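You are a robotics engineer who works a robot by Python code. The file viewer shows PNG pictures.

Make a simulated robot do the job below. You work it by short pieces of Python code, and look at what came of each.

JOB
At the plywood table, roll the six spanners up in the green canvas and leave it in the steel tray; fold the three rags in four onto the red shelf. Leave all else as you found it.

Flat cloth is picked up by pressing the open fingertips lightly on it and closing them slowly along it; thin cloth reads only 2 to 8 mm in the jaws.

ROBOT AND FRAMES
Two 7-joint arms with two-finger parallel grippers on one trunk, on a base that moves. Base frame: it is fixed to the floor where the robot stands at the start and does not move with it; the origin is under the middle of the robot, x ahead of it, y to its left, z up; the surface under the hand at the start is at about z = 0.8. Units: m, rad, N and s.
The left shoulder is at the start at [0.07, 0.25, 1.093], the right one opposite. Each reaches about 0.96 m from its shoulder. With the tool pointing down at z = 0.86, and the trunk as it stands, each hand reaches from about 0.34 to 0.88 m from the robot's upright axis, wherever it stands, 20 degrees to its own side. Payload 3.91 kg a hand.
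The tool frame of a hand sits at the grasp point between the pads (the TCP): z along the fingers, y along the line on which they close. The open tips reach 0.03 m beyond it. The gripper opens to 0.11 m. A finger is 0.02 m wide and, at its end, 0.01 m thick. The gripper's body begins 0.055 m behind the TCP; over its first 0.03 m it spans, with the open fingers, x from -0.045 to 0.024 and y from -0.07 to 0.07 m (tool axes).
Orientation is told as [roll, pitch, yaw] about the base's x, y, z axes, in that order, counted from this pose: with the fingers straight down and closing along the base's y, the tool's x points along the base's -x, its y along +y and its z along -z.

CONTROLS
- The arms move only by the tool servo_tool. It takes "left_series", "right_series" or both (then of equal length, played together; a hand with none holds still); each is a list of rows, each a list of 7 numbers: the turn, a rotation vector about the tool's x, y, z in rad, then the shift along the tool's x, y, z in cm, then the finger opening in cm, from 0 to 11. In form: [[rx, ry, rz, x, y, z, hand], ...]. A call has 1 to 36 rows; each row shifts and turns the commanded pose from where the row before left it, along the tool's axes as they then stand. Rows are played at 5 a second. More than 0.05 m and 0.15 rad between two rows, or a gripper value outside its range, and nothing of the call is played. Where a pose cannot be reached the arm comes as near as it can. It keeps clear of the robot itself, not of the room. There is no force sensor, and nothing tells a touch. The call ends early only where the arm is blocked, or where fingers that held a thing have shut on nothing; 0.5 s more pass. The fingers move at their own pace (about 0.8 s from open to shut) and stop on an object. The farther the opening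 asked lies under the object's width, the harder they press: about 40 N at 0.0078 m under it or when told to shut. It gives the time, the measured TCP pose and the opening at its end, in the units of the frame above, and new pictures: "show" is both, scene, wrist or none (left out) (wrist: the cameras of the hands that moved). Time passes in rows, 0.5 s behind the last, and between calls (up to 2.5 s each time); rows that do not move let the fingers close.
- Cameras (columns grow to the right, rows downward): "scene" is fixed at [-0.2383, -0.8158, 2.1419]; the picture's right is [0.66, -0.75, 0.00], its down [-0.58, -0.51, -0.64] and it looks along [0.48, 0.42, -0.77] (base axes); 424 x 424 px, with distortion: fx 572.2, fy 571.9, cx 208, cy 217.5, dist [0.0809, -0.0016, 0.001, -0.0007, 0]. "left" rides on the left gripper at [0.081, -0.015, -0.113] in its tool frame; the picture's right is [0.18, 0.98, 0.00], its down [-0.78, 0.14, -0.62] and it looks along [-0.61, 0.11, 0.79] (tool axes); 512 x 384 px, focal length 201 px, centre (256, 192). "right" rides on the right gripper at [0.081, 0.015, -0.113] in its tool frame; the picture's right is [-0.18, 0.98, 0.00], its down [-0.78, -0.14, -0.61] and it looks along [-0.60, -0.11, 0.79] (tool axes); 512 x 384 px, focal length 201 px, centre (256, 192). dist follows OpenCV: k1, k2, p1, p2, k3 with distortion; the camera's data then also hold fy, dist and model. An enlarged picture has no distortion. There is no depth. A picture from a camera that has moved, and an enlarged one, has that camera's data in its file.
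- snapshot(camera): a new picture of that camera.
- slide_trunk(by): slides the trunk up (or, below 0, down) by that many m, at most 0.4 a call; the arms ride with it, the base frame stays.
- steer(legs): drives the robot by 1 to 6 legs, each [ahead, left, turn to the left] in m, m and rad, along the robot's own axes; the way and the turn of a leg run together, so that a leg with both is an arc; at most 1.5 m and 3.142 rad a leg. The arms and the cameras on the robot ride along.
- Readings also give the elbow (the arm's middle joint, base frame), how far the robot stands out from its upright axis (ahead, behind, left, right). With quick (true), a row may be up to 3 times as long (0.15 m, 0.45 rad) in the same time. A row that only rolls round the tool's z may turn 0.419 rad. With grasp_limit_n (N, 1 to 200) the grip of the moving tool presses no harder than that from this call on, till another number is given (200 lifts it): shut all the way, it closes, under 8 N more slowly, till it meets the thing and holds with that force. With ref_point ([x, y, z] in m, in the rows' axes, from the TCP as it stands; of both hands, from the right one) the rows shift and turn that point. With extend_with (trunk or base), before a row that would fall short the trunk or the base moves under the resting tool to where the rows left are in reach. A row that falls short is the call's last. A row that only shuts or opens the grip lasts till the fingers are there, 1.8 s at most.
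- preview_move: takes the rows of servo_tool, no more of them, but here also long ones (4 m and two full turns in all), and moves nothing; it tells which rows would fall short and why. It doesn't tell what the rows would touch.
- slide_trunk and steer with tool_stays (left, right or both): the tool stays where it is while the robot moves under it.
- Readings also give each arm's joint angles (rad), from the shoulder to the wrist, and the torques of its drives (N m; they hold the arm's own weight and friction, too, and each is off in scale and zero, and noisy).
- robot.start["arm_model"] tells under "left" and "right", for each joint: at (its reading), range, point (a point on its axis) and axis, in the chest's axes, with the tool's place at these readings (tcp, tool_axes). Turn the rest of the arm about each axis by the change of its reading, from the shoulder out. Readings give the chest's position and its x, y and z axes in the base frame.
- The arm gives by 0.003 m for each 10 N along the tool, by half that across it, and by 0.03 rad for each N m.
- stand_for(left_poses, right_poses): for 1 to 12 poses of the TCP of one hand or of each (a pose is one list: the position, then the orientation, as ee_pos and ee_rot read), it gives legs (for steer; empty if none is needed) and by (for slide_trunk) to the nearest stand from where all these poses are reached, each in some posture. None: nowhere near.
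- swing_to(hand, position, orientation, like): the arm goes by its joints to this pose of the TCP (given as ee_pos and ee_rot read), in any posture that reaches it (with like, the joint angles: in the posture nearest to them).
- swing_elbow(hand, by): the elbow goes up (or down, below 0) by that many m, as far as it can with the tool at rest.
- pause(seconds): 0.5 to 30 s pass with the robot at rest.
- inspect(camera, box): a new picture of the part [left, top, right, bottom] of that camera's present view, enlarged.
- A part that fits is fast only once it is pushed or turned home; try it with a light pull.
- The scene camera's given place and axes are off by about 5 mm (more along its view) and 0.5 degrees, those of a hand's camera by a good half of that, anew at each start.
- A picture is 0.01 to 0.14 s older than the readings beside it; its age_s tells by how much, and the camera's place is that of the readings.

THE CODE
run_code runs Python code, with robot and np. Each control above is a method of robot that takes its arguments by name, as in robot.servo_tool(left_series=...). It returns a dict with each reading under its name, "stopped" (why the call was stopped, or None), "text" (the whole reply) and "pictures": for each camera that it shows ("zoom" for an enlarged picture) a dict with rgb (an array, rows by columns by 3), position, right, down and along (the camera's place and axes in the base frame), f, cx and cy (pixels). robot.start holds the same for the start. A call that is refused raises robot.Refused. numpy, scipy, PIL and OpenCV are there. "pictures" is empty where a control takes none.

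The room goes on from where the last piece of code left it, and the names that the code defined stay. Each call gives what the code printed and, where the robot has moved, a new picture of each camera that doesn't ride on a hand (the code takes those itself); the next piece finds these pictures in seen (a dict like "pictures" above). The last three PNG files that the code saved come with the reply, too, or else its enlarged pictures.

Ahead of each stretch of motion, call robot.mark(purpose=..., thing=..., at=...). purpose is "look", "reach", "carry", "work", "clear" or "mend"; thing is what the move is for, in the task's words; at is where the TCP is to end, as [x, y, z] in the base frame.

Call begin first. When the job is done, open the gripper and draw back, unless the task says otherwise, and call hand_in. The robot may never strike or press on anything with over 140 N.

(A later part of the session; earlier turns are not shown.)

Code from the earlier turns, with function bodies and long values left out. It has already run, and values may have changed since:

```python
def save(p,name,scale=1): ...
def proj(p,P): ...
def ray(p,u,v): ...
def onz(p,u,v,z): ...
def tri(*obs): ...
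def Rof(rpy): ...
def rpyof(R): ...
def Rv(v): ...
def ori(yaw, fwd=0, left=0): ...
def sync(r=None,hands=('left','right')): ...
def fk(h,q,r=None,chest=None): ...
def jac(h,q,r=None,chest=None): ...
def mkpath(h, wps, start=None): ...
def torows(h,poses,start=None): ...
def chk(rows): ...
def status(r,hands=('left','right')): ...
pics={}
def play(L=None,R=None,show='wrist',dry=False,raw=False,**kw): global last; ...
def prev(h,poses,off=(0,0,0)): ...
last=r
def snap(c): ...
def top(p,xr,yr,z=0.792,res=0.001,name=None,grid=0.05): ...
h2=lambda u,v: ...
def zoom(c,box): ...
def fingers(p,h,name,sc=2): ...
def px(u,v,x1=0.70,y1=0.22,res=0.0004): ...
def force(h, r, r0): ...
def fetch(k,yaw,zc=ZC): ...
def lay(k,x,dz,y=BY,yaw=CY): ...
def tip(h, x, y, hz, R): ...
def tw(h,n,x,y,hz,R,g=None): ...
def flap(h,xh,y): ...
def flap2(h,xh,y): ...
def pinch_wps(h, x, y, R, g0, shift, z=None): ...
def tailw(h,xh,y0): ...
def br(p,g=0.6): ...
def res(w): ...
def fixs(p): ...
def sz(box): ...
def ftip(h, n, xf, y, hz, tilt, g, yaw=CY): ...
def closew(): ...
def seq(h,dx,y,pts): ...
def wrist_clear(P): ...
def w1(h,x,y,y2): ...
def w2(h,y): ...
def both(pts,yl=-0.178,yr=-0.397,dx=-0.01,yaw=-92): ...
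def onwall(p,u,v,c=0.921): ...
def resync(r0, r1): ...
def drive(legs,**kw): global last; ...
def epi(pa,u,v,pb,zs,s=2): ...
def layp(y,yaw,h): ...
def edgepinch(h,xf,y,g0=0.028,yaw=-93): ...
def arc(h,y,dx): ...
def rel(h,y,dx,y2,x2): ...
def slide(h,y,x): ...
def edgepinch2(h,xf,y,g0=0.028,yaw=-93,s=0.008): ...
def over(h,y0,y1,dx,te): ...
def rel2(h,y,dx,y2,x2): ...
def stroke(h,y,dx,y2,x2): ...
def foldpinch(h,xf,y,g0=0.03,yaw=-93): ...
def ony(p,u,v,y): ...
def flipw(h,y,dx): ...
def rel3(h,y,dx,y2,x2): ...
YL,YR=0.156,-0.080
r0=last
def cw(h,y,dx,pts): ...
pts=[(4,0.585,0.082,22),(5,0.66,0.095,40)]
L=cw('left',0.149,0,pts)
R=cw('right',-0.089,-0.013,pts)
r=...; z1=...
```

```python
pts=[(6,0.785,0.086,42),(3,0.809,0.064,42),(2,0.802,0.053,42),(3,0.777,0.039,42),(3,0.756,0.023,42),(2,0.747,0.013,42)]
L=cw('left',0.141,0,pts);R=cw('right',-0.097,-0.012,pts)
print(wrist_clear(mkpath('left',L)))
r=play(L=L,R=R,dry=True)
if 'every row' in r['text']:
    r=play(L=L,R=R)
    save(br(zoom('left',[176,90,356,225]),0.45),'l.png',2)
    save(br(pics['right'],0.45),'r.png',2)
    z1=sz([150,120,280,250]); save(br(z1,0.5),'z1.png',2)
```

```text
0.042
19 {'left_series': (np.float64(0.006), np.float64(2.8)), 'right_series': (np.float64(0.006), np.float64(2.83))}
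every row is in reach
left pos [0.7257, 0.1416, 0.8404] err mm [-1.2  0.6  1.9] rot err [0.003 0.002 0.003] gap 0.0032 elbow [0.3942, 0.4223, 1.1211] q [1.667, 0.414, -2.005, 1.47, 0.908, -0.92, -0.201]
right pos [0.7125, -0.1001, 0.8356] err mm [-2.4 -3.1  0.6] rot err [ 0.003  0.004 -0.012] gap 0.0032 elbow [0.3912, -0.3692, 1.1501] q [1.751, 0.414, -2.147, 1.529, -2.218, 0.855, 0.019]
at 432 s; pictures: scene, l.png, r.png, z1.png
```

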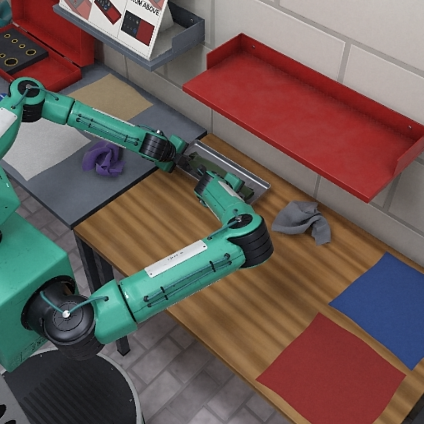

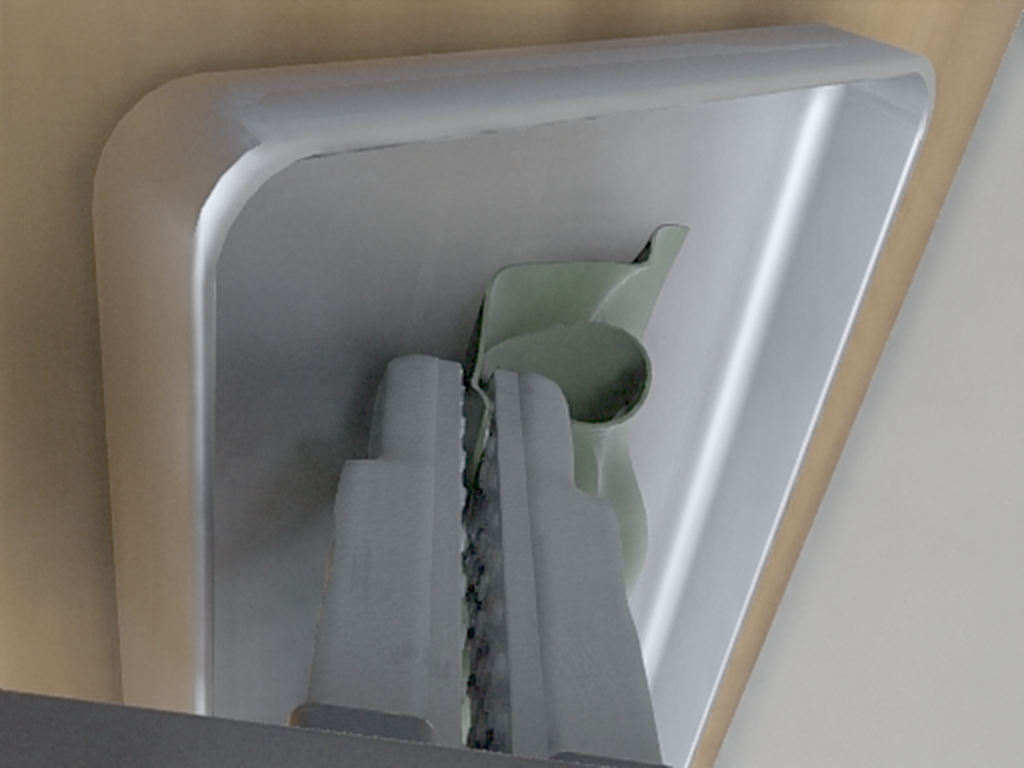

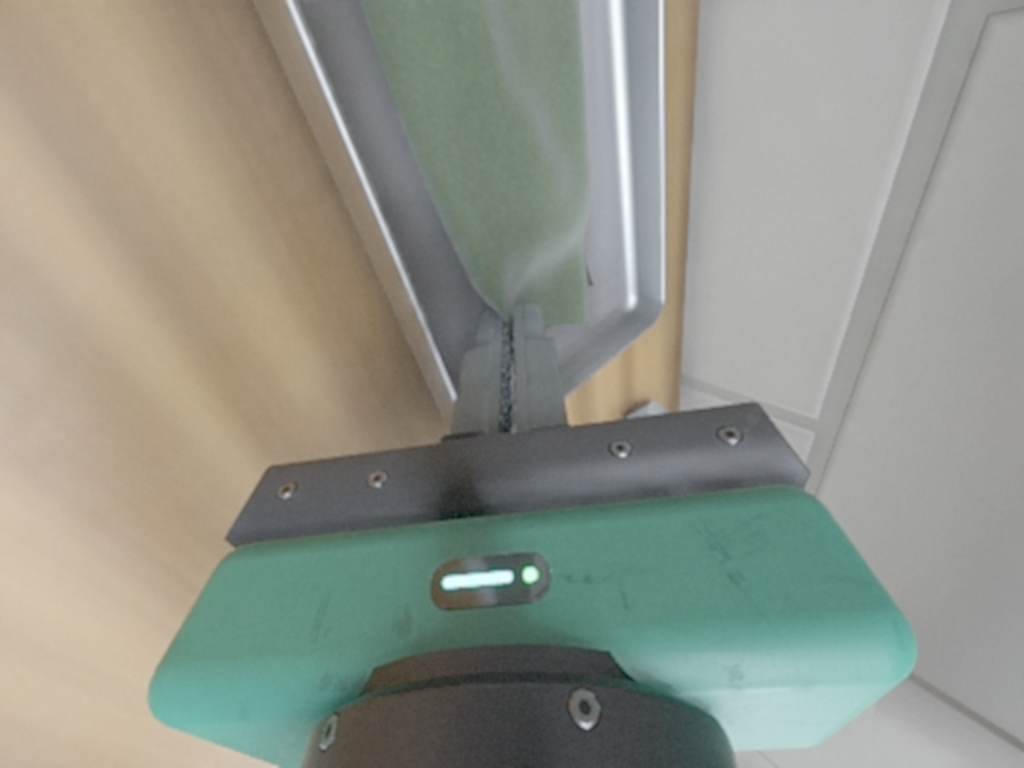

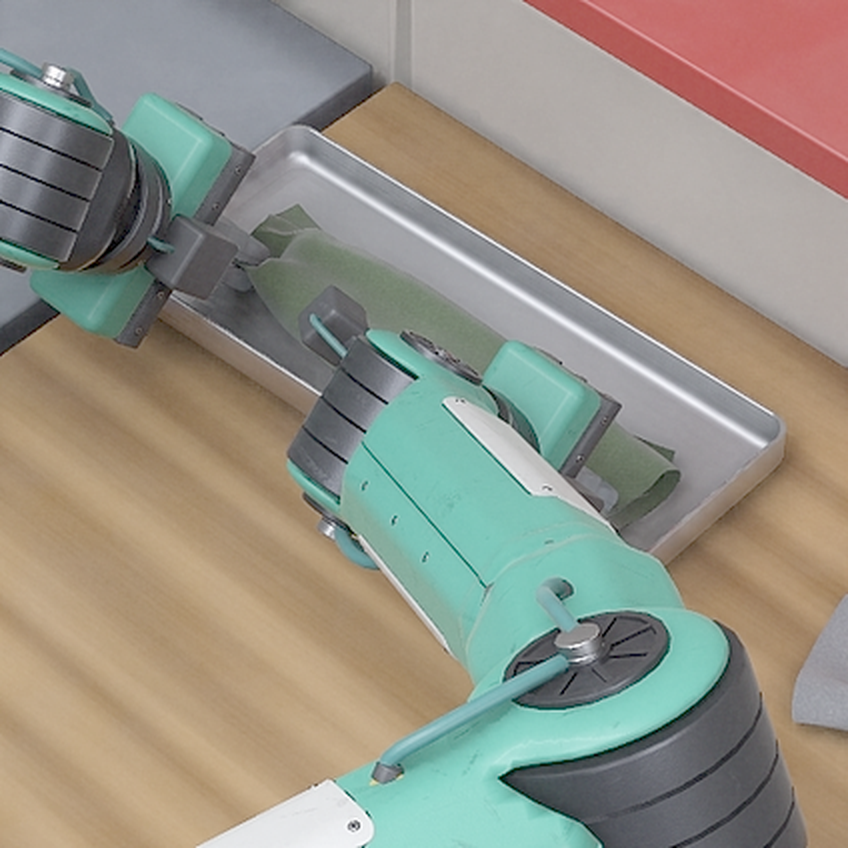

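```python
robot.mark(purpose='clear',thing='rolled canvas with the spanners',at=[0.60,0.02,0.92])
def rel4(h,y,dx,y2):
    return [tw(h,2,0.746+dx,y,0.015,ori(-93,42),0.016),tw(h,3,0.714+dx,y,0.052,ori(-93,40),0.022),tw(h,5,0.62+dx,y2,0.10,ori(-93,25),0.032)]
L=rel4('left',0.141,0,0.13);R=rel4('right',-0.097,-0.012,-0.19)
r=play(L=L,R=R,dry=True)
if 'every row' in r['text']:
    r=play(L=L,R=R)
    save(br(zoom('left',[256,110,416,230]),0.45),'l.png',2)
    save(br(pics['right'],0.5),'r.png',2)
    z1=sz([170,125,280,235]); save(br(z1,0.5),'z1.png',2)
```

```text
10 {'left_series': (np.float64(0.052), np.float64(2.33)), 'right_series': (np.float64(0.052), np.float64(3.71))}
every row is in reach
left pos [0.6063, 0.131, 0.9326] err mm [-1.   1.   2.2] rot err [ 0.001 -0.002 -0.003] gap 0.033 elbow [0.3649, 0.4561, 1.1941] q [1.874, 0.511, -1.93, 1.765, 1.356, -1.178, -0.309]
right pos [0.5925, -0.1924, 0.9281] err mm [-2.8 -2.4  1.2] rot err [ 0.002  0.01  -0.007] gap 0.0332 elbow [0.305, -0.4789, 1.217] q [2.018, 0.737, -2.129, 1.876, -1.74, 1.047, -0.328]
at 440 s; pictures: scene, l.png, r.png, z1.png
```

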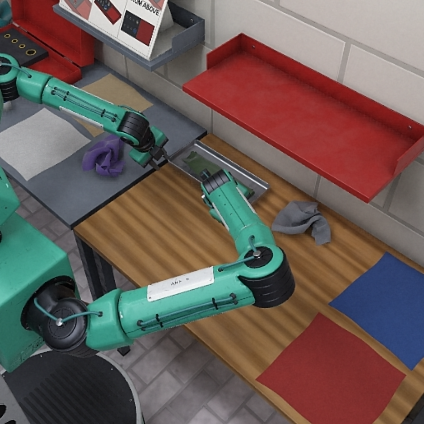

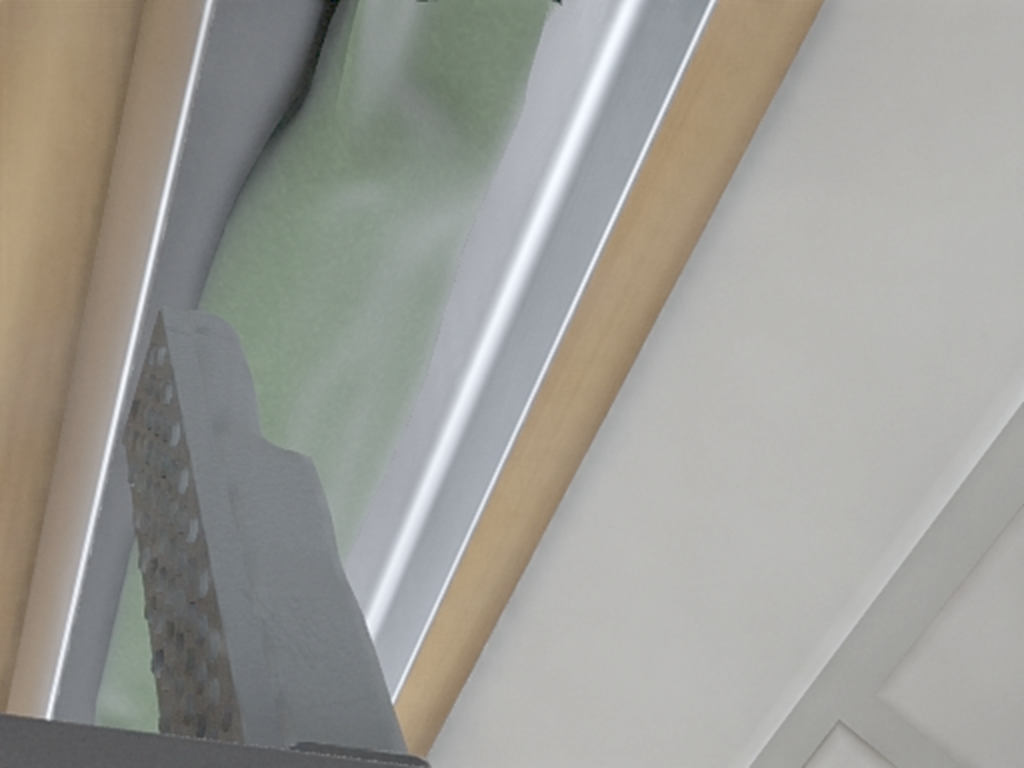

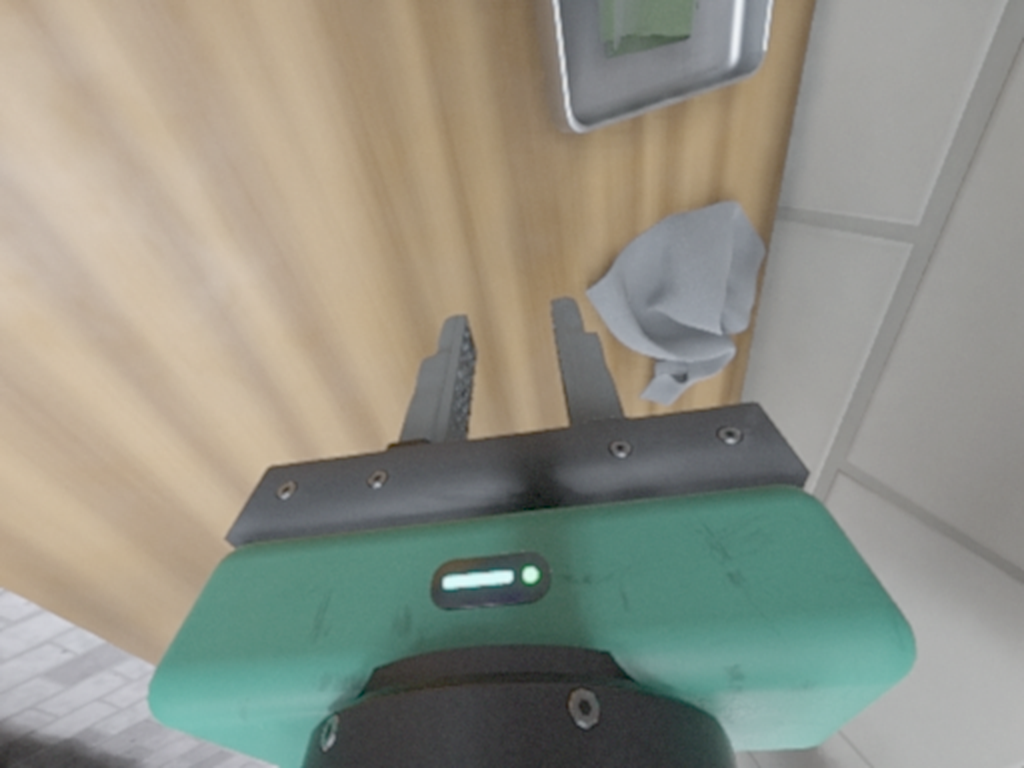

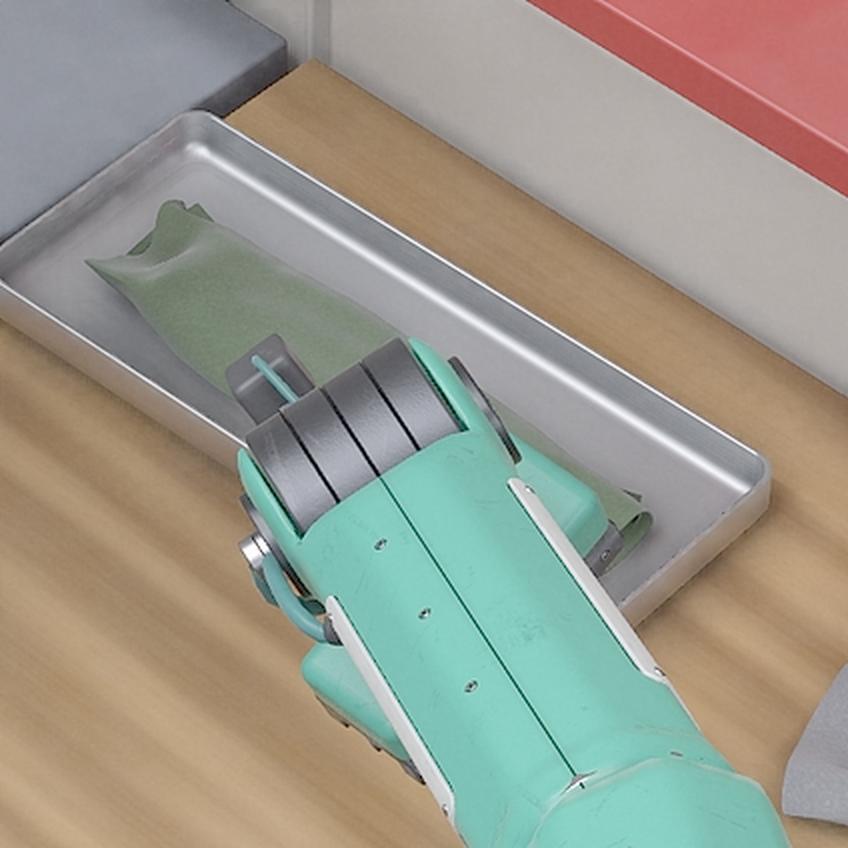

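```python
zg=sz([265,185,335,255]); save(br(zg,0.8),'zg.png',2)
zr=zoom('right',[275,90,405,210]); save(br(zr,0.9),'zr.png',2)
zl=zoom('left',[240,60,340,135]); save(br(zl,0.45),'zl.png',2)
```

```text
at 440 s; pictures: zg.png, zr.png, zl.png
```

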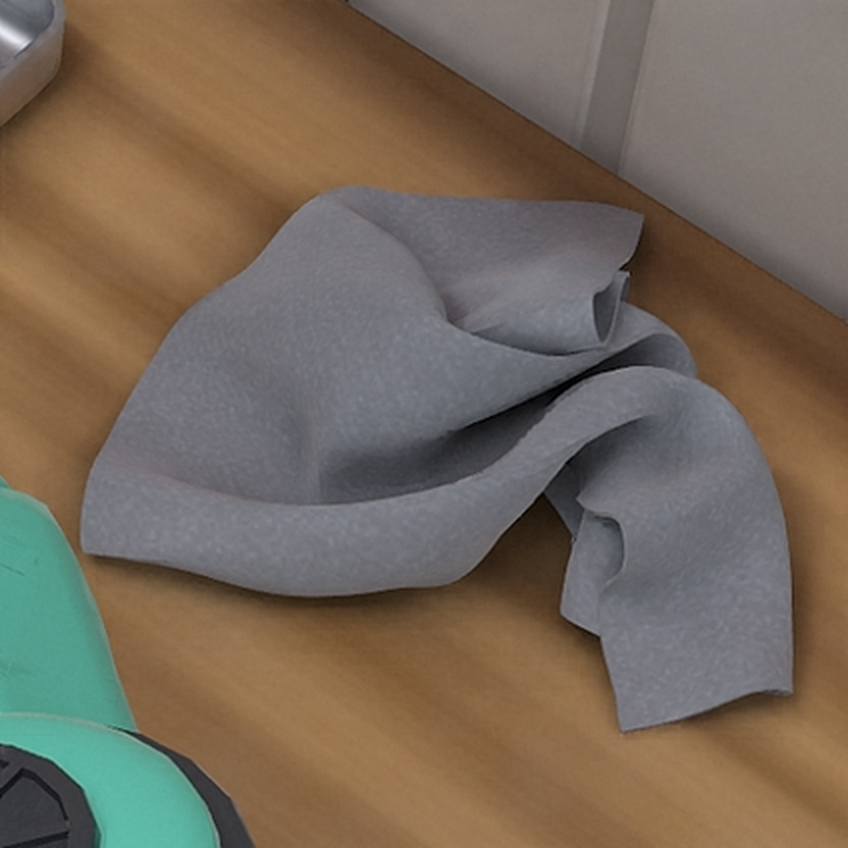

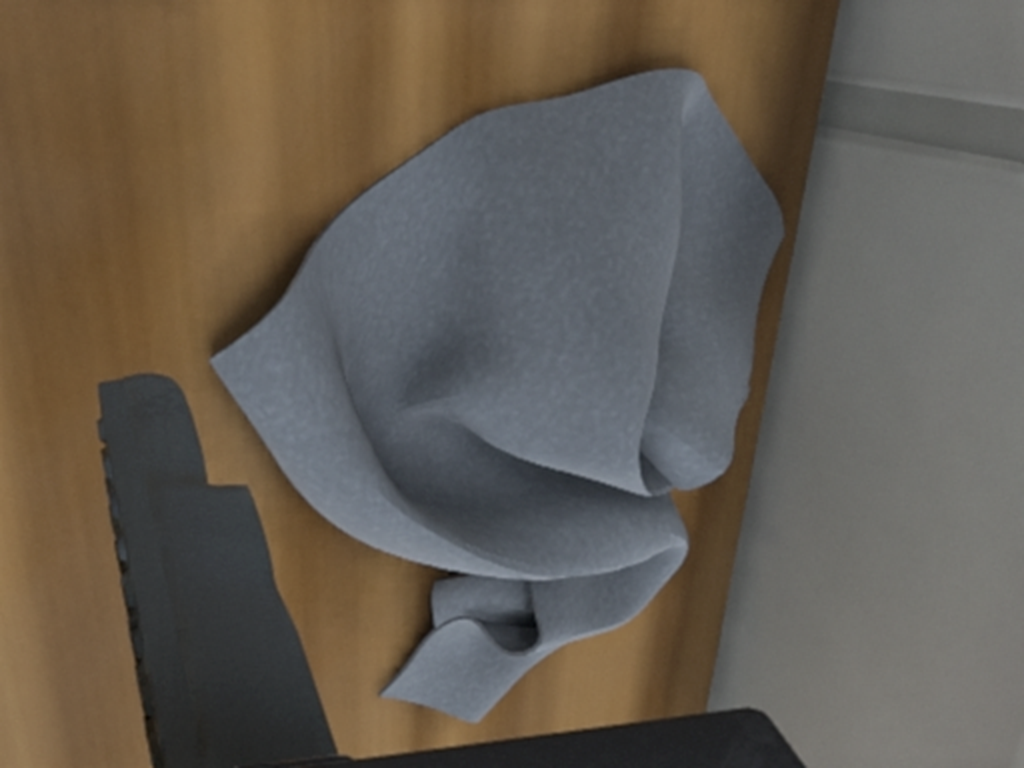

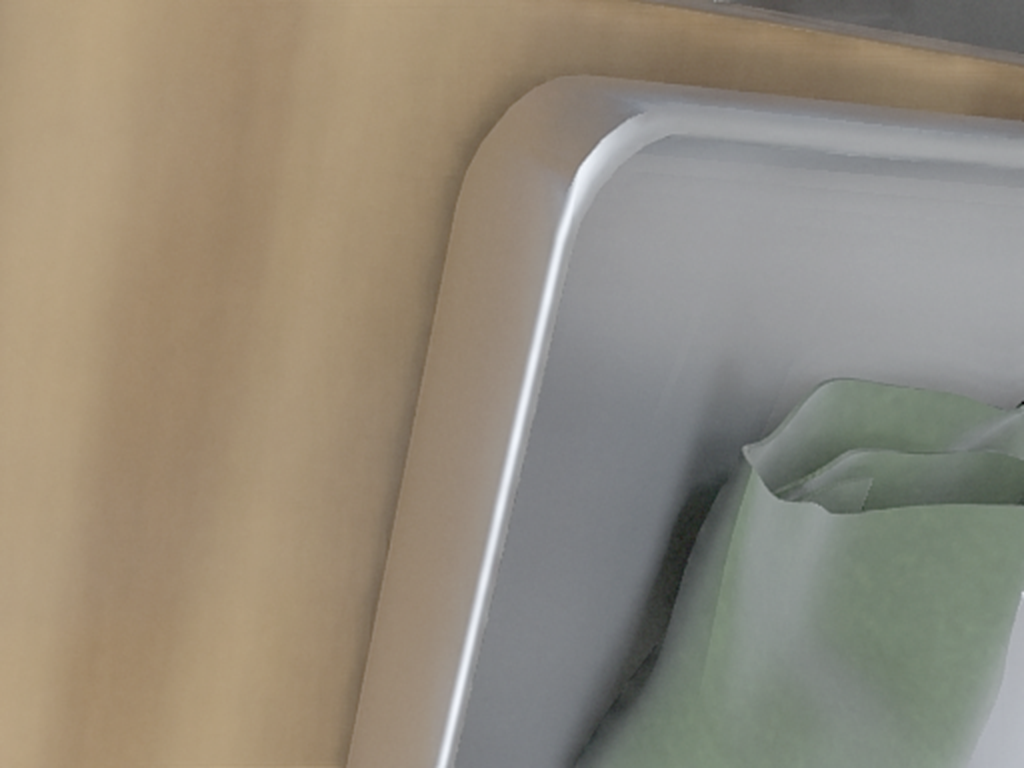

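```python
print(last['text'][:1500])
A=tri((zg,42.5,275),(zr,106,180));B=tri((zg,311,365),(zr,191,348));B2=tri((zg,395,346),(zr,239,361))
print(A,B,B2)
top(br(zg,0.8),(0.66,0.92),(-0.44,-0.18),z=0.805,res=0.0003,name='t.png',grid=0.02)
```

```text
clock: 439.8
left_ee_pos: [0.6063, 0.131, 0.9326]
left_ee_rot: [0.438, 0.023, -1.621]
left_finger_gap: 0.033
left_joint angles: [1.874, 0.511, -1.93, 1.765, 1.356, -1.178, -0.309]
left_joint torques: [22.99, -2.31, 7.5, -3.28, -0.17, 0.53, 0.04]
left_elbow: [0.3649, 0.4561, 1.1941]
right_ee_pos: [0.5925, -0.1924, 0.9281]
right_ee_rot: [0.426, 0.024, -1.625]
right_finger_gap: 0.0332
right_joint angles: [2.018, 0.737, -2.129, 1.876, -1.74, 1.047, -0.328]
right_joint torques: [16.21, -6.46, 6.99, -1.81, -0.45, -0.51, -0.01]
right_elbow: [0.305, -0.4789, 1.217]
left joints allow a turn about the tool's z of: [2.618, -3.84]
right joints allow a turn about the tool's z of: [3.316, -2.618]
trunk travel left (down, up): [-0.529, 0.411]
robot x, y, heading: [-0.0474, 0.0283, 0.004]
stands out: [0.69, 0.29, 0.5, 0.59]
chest position: [-0.0437, 0.0259, 1.0932]
chest axes: [[1.0, 0.0017, -0.0043], [-0.0017, 1.0, 0.0004], [0.0043, -0.0004, 1.0]]
(array([ 0.69653727, -0.24743937,  0.8059594 ]), [0.0032624734372499005, 0.003262473437249929]) (array([ 0.74080796, -0.37790433,  0.79952272]), [0.003566483285377427, 0.0035664832853773733]) (array([ 0.77303414, -0.40413821,  0.80389645]), [0.00437993031324164, 0.004379930313241673])
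at 440 s; pictures: t.png
```

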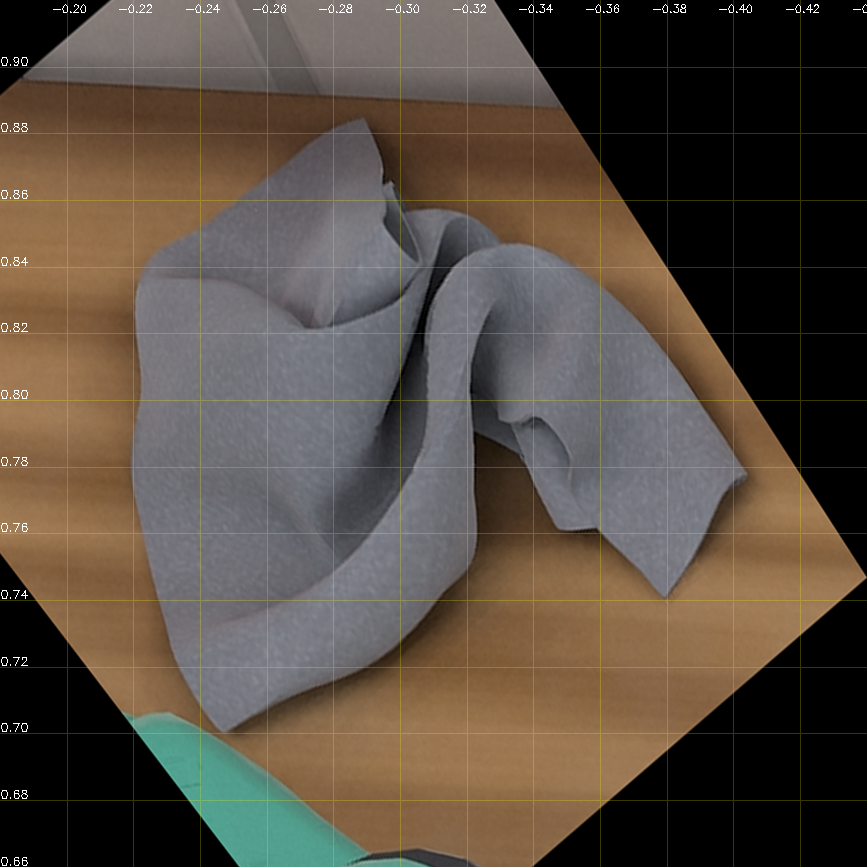

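```python
robot.mark(purpose='reach',thing='grey rag',at=[0.72,-0.31,0.86])
r=drive([[0.01,-0.33,0.0]])
RA=ori(-100,6,-6);RB=ori(-91,6,12)
L=[tw('left',6,0.70,-0.243,0.04,RA,0.03)]
R=[tw('right',6,0.74,-0.388,0.04,RB,0.03)]
print(wrist_clear(mkpath('left',L)),wrist_clear(mkpath('right',R)))
r=play(L=L,R=R,dry=True)
if 'every row' in r['text'] and min(wrist_clear(mkpath('left',L)),wrist_clear(mkpath('right',R)))>0:
    r=play(L=L,R=R)
    top(br(pics['left'],0.8),(0.66,0.80),(-0.33,-0.19),z=0.804,res=0.0002,name='t.png',grid=0.01)
    top(br(pics['right'],0.8),(0.70,0.84),(-0.44,-0.30),z=0.802,res=0.0002,name='t2.png',grid=0.01)
    save(br(pics['right'],0.8),'r.png',2)
```

```text
[-0.0341, -0.3013, 0.014] [-0.0314, -0.3018, 1.0935]
left pos [0.6176, -0.1911, 0.9326] err mm [-1.   1.   2.2] rot err [-0.001 -0.002 -0.005] gap 0.033 elbow [0.3729, 0.131, 1.194] q [1.874, 0.513, -1.93, 1.766, 1.356, -1.178, -0.309]
right pos [0.6067, -0.5144, 0.9285] err mm [-2.8 -2.4  1.2] rot err [ 0.002  0.005 -0.008] gap 0.0332 elbow [0.321, -0.8039, 1.22] q [2.026, 0.731, -2.145, 1.878, -1.744, 1.035, -0.319]
0.021 0.021
6 {'left_series': (np.float64(0.061), np.float64(1.8)), 'right_series': (np.float64(0.064), np.float64(3.05))}
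every row is in reach
left pos [0.6969, -0.2396, 0.8748] err mm [0.  0.3 1.9] rot err [-0.001  0.002 -0.008] gap 0.0298 elbow [0.4189, 0.0449, 1.1239] q [1.66, 0.284, -1.808, 1.182, 1.719, -1.257, -0.887]
right pos [0.7365, -0.3985, 0.8689] err mm [-0.4 -4.3  0. ] rot err [ 0.007  0.003 -0.007] gap 0.03 elbow [0.421, -0.6581, 1.1292] q [1.677, 0.325, -1.902, 1.056, -1.227, 1.145, -0.88]
at 444 s; pictures: scene, t.png, t2.png, r.png
```

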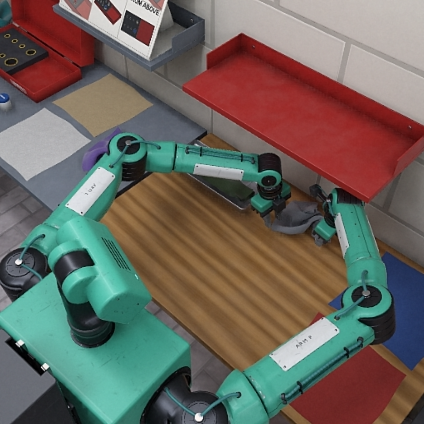

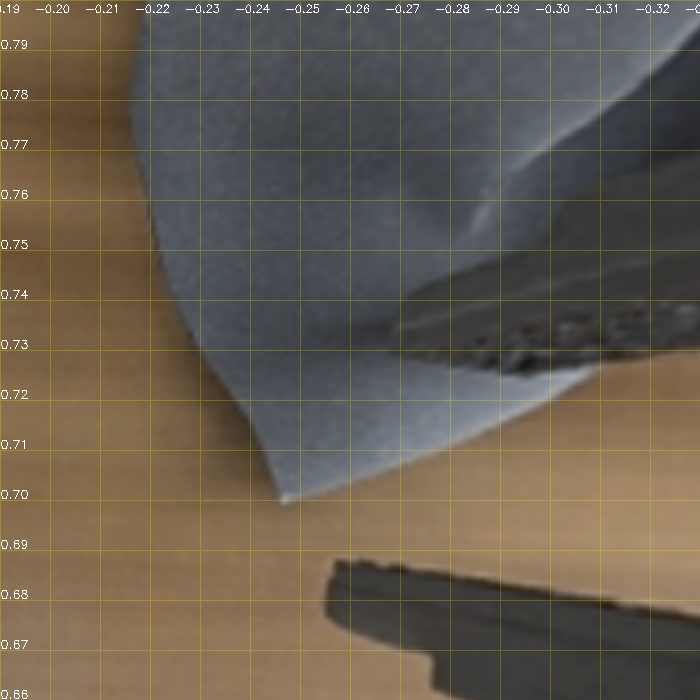

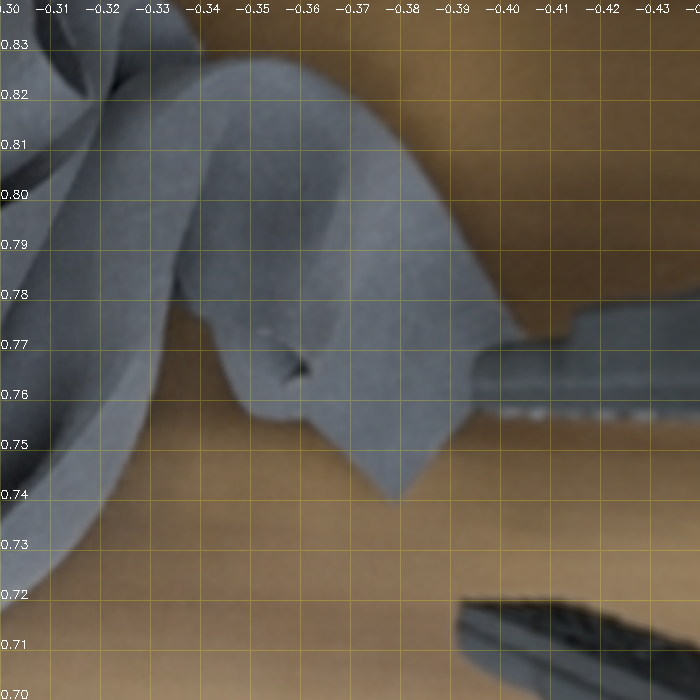

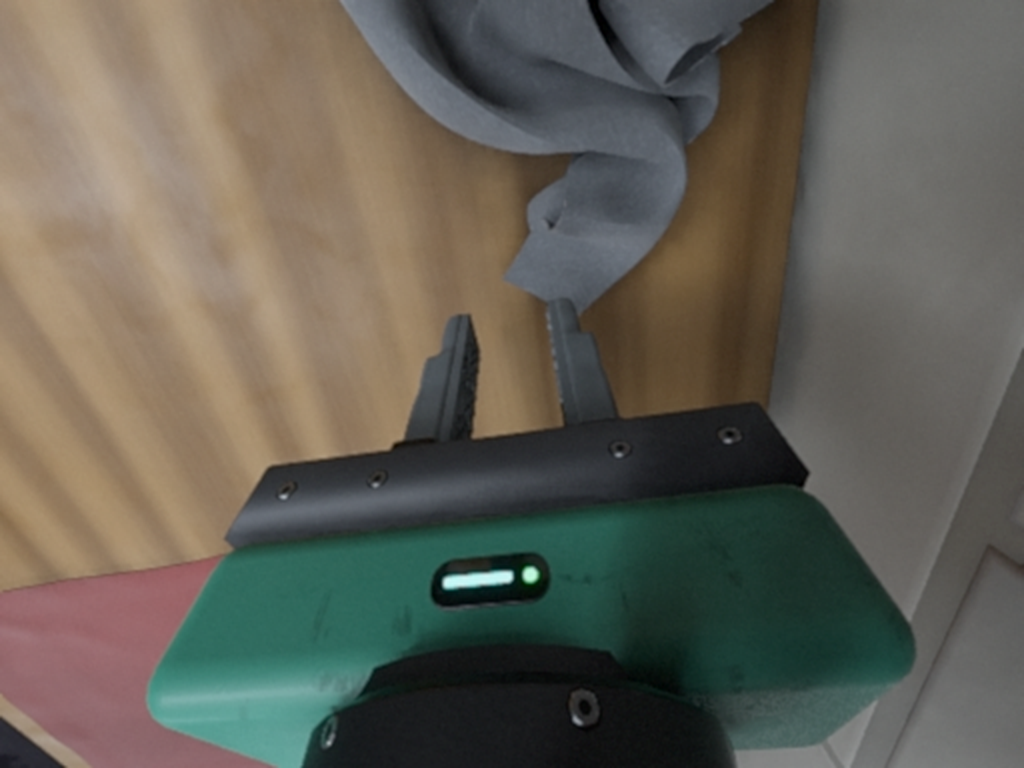

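```python
def pinch(h,x,y,R_,g0=0.03,press=0.002,nd=3,shift=(0,0)):
    n=max(2,int(round((g0-0.012)/0.0045)));f=(g0-0.012)/g0
    return [tw(h,nd,x,y,0.008,R_,g0),tw(h,2,x,y,-press,R_,g0),tw(h,n,x+shift[0]*f,y+shift[1]*f,-press,R_,0.012),tw(h,2,x+shift[0],y+shift[1],-press,R_,0.0),(1,None,None,None)]
RA=ori(-100,0,-6);RB=ori(-91,0,8)
L=pinch('left',0.714,-0.251,RA,press=0.001)+[tw('left',4,0.70,-0.24,0.025,ori(-98,5,-5))]
R=pinch('right',0.755,-0.374,RB,press=0.001)+[tw('right',4,0.73,-0.385,0.025,ori(-91,5,6))]
r=play(L=L,R=R,dry=True)
if 'every row' in r['text']:
    r=play(L=L,R=R)
    save(br(pics['left'],0.8),'l.png',2);save(br(pics['right'],0.8),'r.png',2)
```

```text
16 {'left_series': (np.float64(0.035), np.float64(1.62)), 'right_series': (np.float64(0.042), np.float64(1.77))}
every row is in reach
left pos [0.6958, -0.2385, 0.8611] err mm [-1.6 -1.1  3.1] rot err [ 0.002  0.003 -0.005] gap 0.0023 elbow [0.4201, 0.0401, 1.1179] q [1.646, 0.271, -1.824, 1.159, 1.721, -1.264, -0.859]
right pos [0.7259, -0.3925, 0.8565] err mm [-1.5 -4.4  2.1] rot err [-0.     0.002 -0.011] gap 0.0 elbow [0.4253, -0.6389, 1.138] q [1.703, 0.272, -1.983, 1.065, -1.25, 1.173, -0.812]
at 450 s; pictures: scene, l.png, r.png
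```

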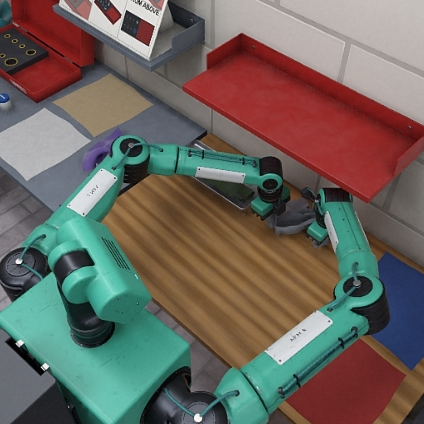

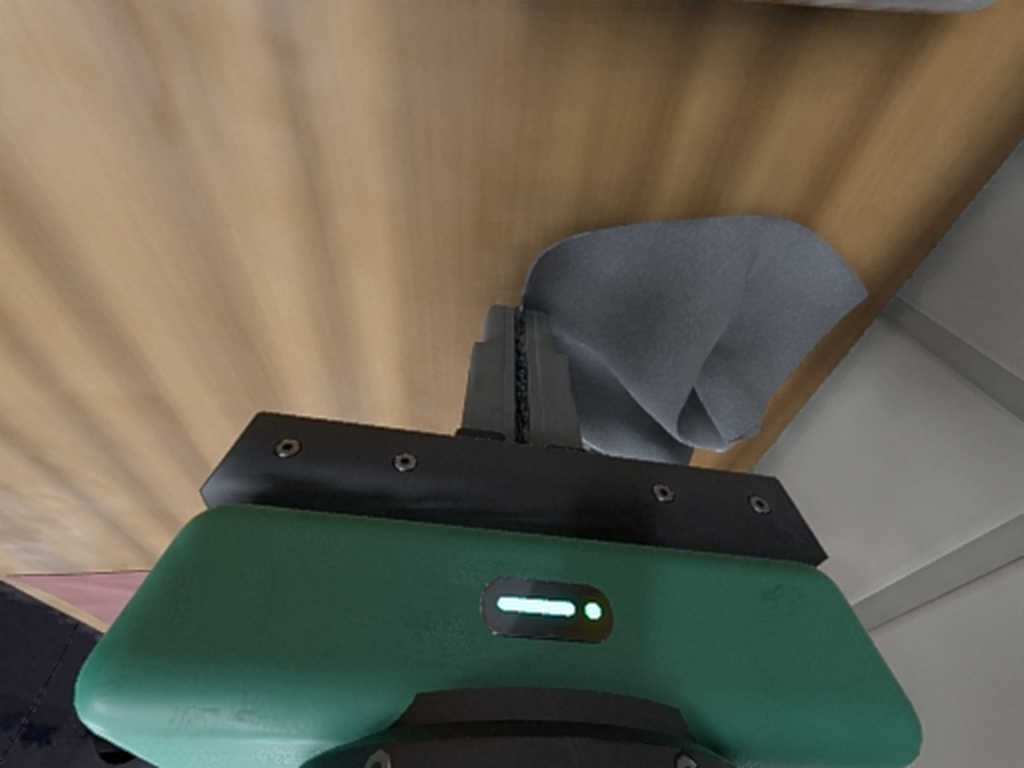

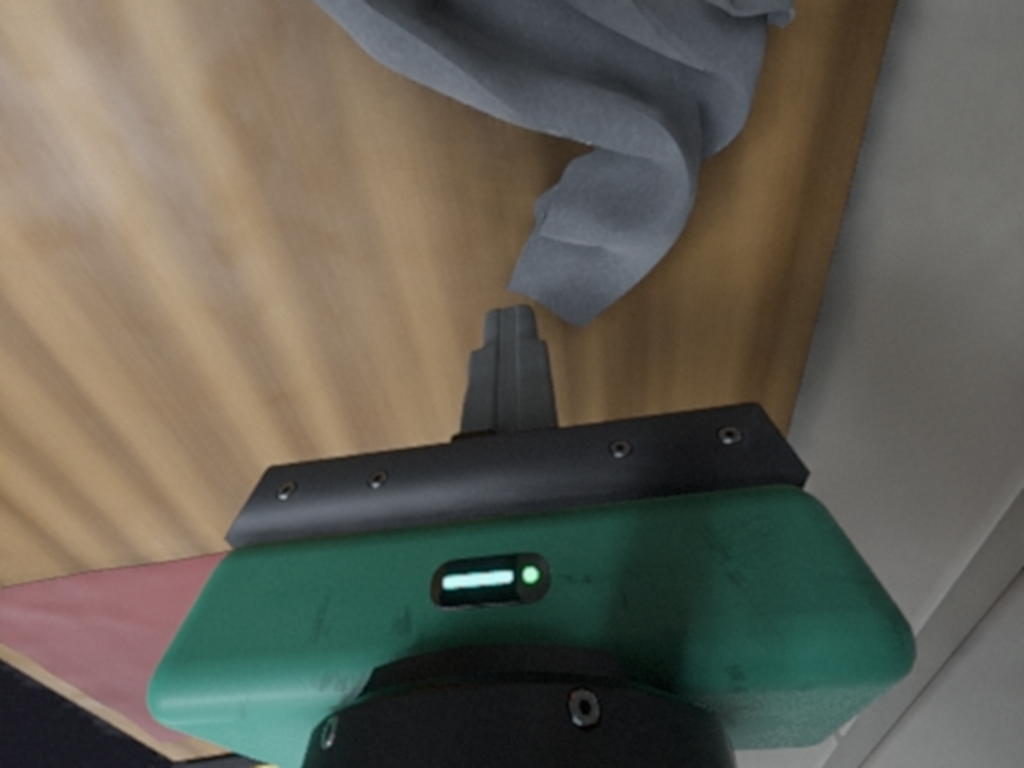

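```python
robot.mark(purpose='mend',thing='grey rag (corner B missed)',at=[0.76,-0.377,0.83])
print(onz(pics['right'],255,145,0.802))
RB=ori(-91,0,3)
R=[tw('right',3,0.758,-0.374,0.02,RB,0.034),tw('right',3,0.760,-0.374,-0.003,RB,0.034)]
L=[tw('left',4,0.695,-0.236,0.025,ori(-98,5,-10))]
r0=last
r=play(L=L,R=R,dry=True)
if 'every row' in r['text']:
    r=play(L=L,R=R);print(force('right',r,r0))
    save(br(zoom('right',[176,90,356,225]),0.7),'r.png',2)
```

```text
[ 0.73007168 -0.38181432  0.802     ]
6 {'left_series': (np.float64(0.022), np.float64(0.21)), 'right_series': (np.float64(0.034), np.float64(1.56))}
every row is in reach
left pos [0.6911, -0.2313, 0.8598] err mm [-1.3 -0.5  2.2] rot err [-0.004 -0.002 -0.006] gap 0.0023 elbow [0.415, 0.0621, 1.113] q [1.632, 0.33, -1.806, 1.206, 1.756, -1.197, -0.883]
right pos [0.759, -0.379, 0.8316] err mm [-1.  -3.4  4.9] rot err [ 0.006  0.001 -0.007] gap 0.0338 elbow [0.4372, -0.5659, 1.0981] q [1.599, 0.089, -1.962, 0.677, -1.197, 1.321, -1.0]
[ 0.2 -0.6 -4.5]
at 452 s; pictures: scene, r.png
```

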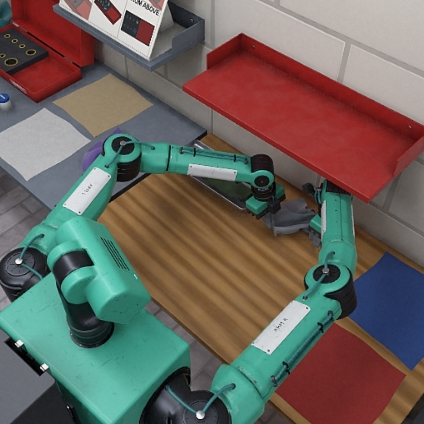

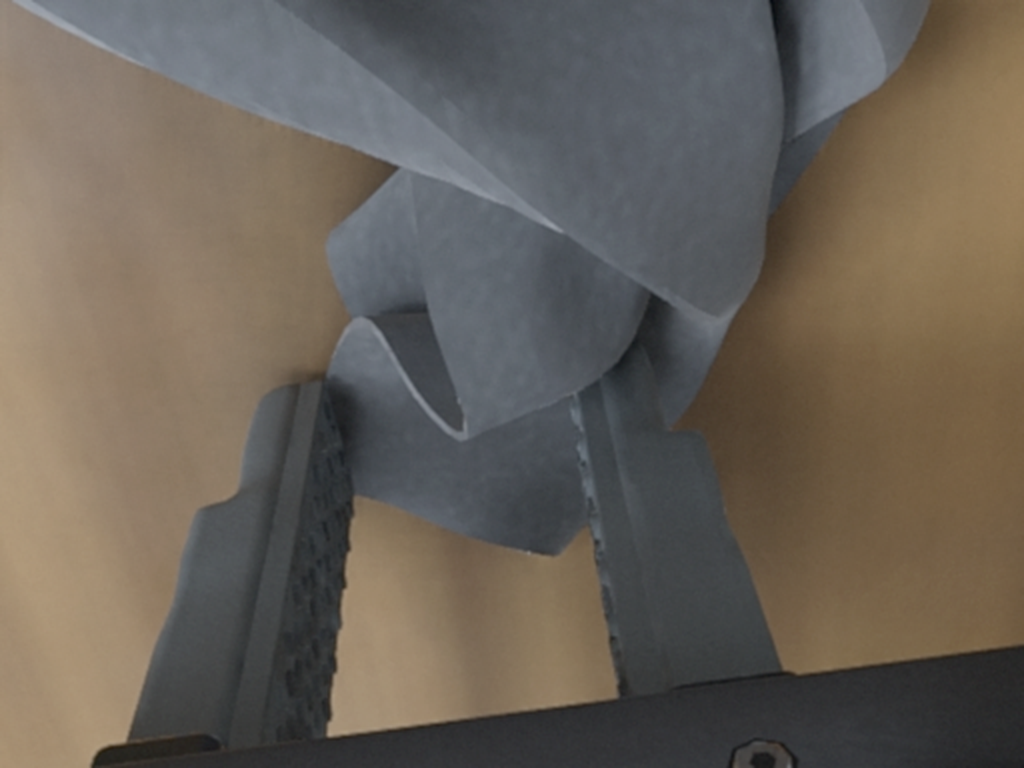

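```python
R=[tw('right',5,0.760,-0.374,-0.0035,RB,0.012),tw('right',2,0.760,-0.374,-0.0035,RB,0.0),(1,None,None,None),tw('right',5,0.72,-0.39,0.03,ori(-91,10,3))]
L=[(8,None,None,None),tw('left',5,0.69,-0.228,0.032,ori(-95,10,-6))]
r=play(L=L,R=R)
save(br(pics['left'],0.8),'l.png',2);save(br(pics['right'],0.8),'r.png',2)
```

```text
left pos [0.6837, -0.2262, 0.8664] err mm [-1.1 -1.3  1.8] rot err [ 0.003  0.    -0.006] gap 0.0023 elbow [0.4108, 0.071, 1.1299] q [1.681, 0.351, -1.855, 1.316, 1.648, -1.171, -0.714]
right pos [0.7128, -0.3951, 0.8602] err mm [-2.  -3.5  1. ] rot err [ 0.004  0.008 -0.011] gap 0.0019 elbow [0.42, -0.6521, 1.1551] q [1.752, 0.305, -2.026, 1.204, -1.351, 1.114, -0.684]
at 462 s; pictures: scene, l.png, r.png
```

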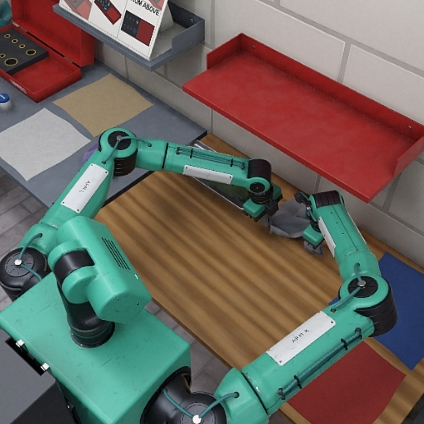

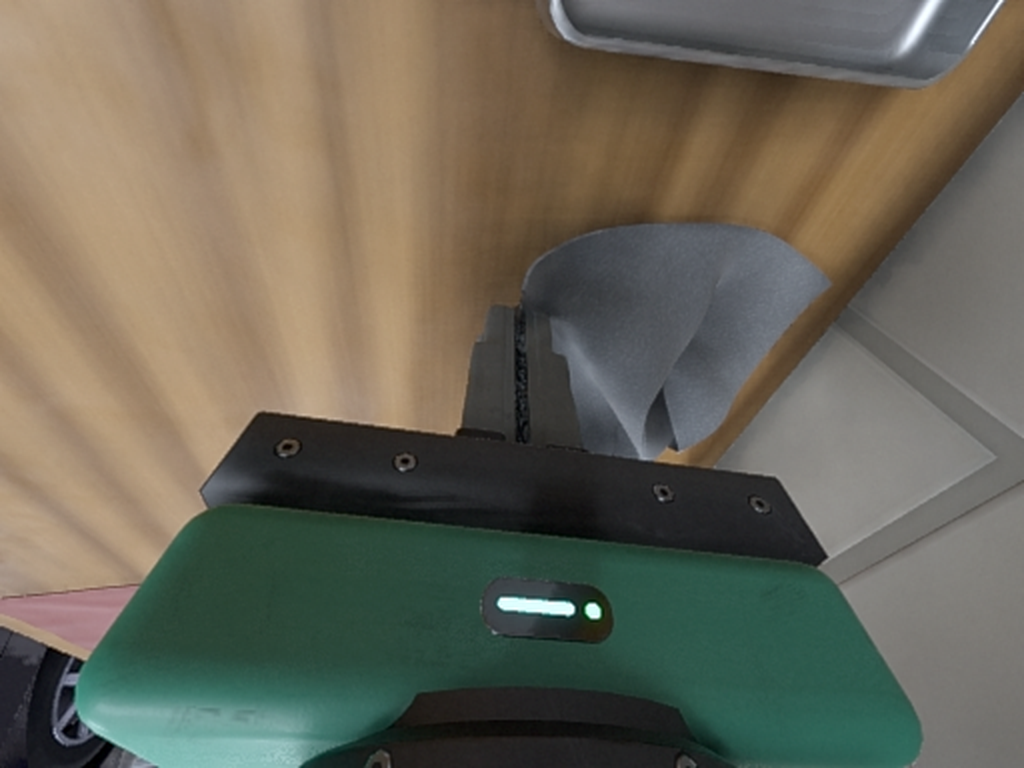

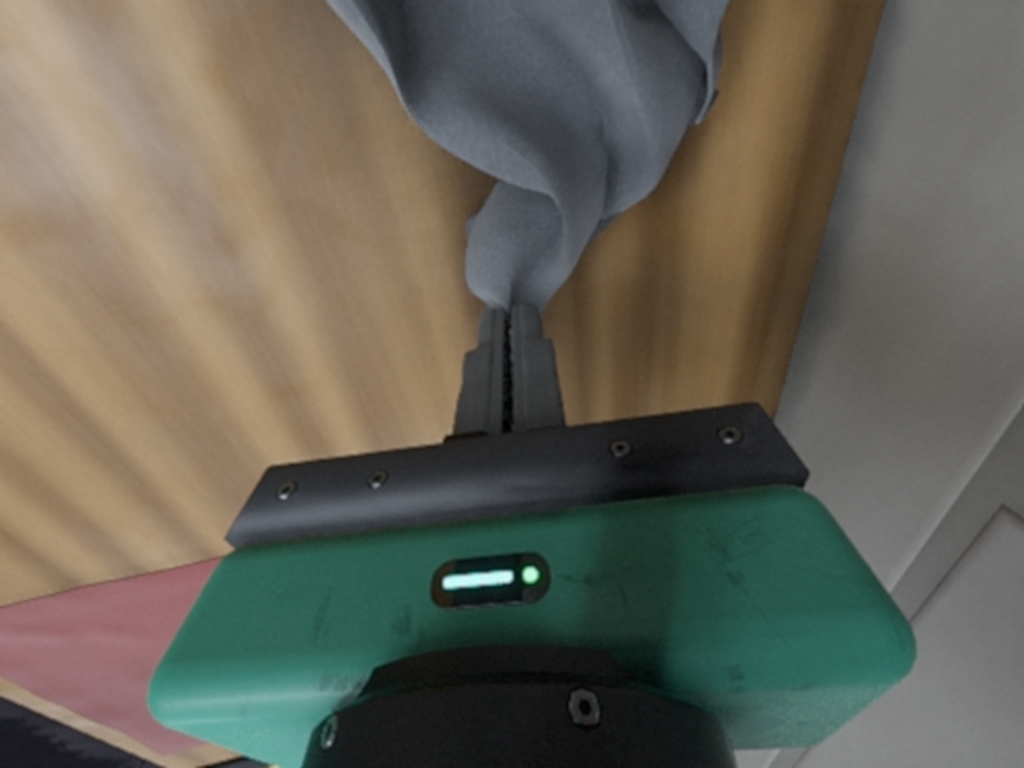

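```python
robot.mark(purpose='work',thing='grey rag (shake out and lay flat)',at=[0.56,-0.31,1.12])
L=[tw('left',4,0.63,-0.208,0.09,ori(-93,22)),tw('left',4,0.585,-0.200,0.19,ori(-92,30)),tw('left',4,0.575,-0.198,0.285,ori(-92,30))]
R=[tw('right',4,0.63,-0.405,0.09,ori(-92,22)),tw('right',4,0.578,-0.412,0.19,ori(-92,30)),tw('right',4,0.567,-0.414,0.285,ori(-92,30))]
print(wrist_clear(mkpath('left',L)),wrist_clear(mkpath('right',R)))
r=play(L=L,R=R,dry=True)
if 'every row' in r['text'] and min(wrist_clear(mkpath('left',L)),wrist_clear(mkpath('right',R)))>0.01:
    r=play(L=L,R=R)
    save(br(pics['left'],0.8),'l.png',2);save(br(pics['right'],0.8),'r.png',2)
    z1=sz([190,150,340,300]); save(br(z1,0.7),'z1.png',2)
```

```text
0.04 0.038
12 {'left_series': (np.float64(0.058), np.float64(2.93)), 'right_series': (np.float64(0.054), np.float64(3.04))}
every row is in reach
left pos [0.5581, -0.1999, 1.1167] err mm [-1.9 -1.9  2.5] rot err [-0.003 -0.001 -0.004] gap 0.0023 elbow [0.321, 0.1461, 1.2859] q [2.166, 0.559, -1.785, 1.871, 1.576, -1.372, -0.311]
right pos [0.5503, -0.416, 1.1137] err mm [-1.7 -2.   3. ] rot err [ 0.009  0.006 -0.003] gap 0.0019 elbow [0.294, -0.7489, 1.328] q [2.337, 0.567, -1.993, 1.92, -1.468, 1.23, -0.229]
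at 466 s; pictures: scene, l.png, r.png, z1.png
```

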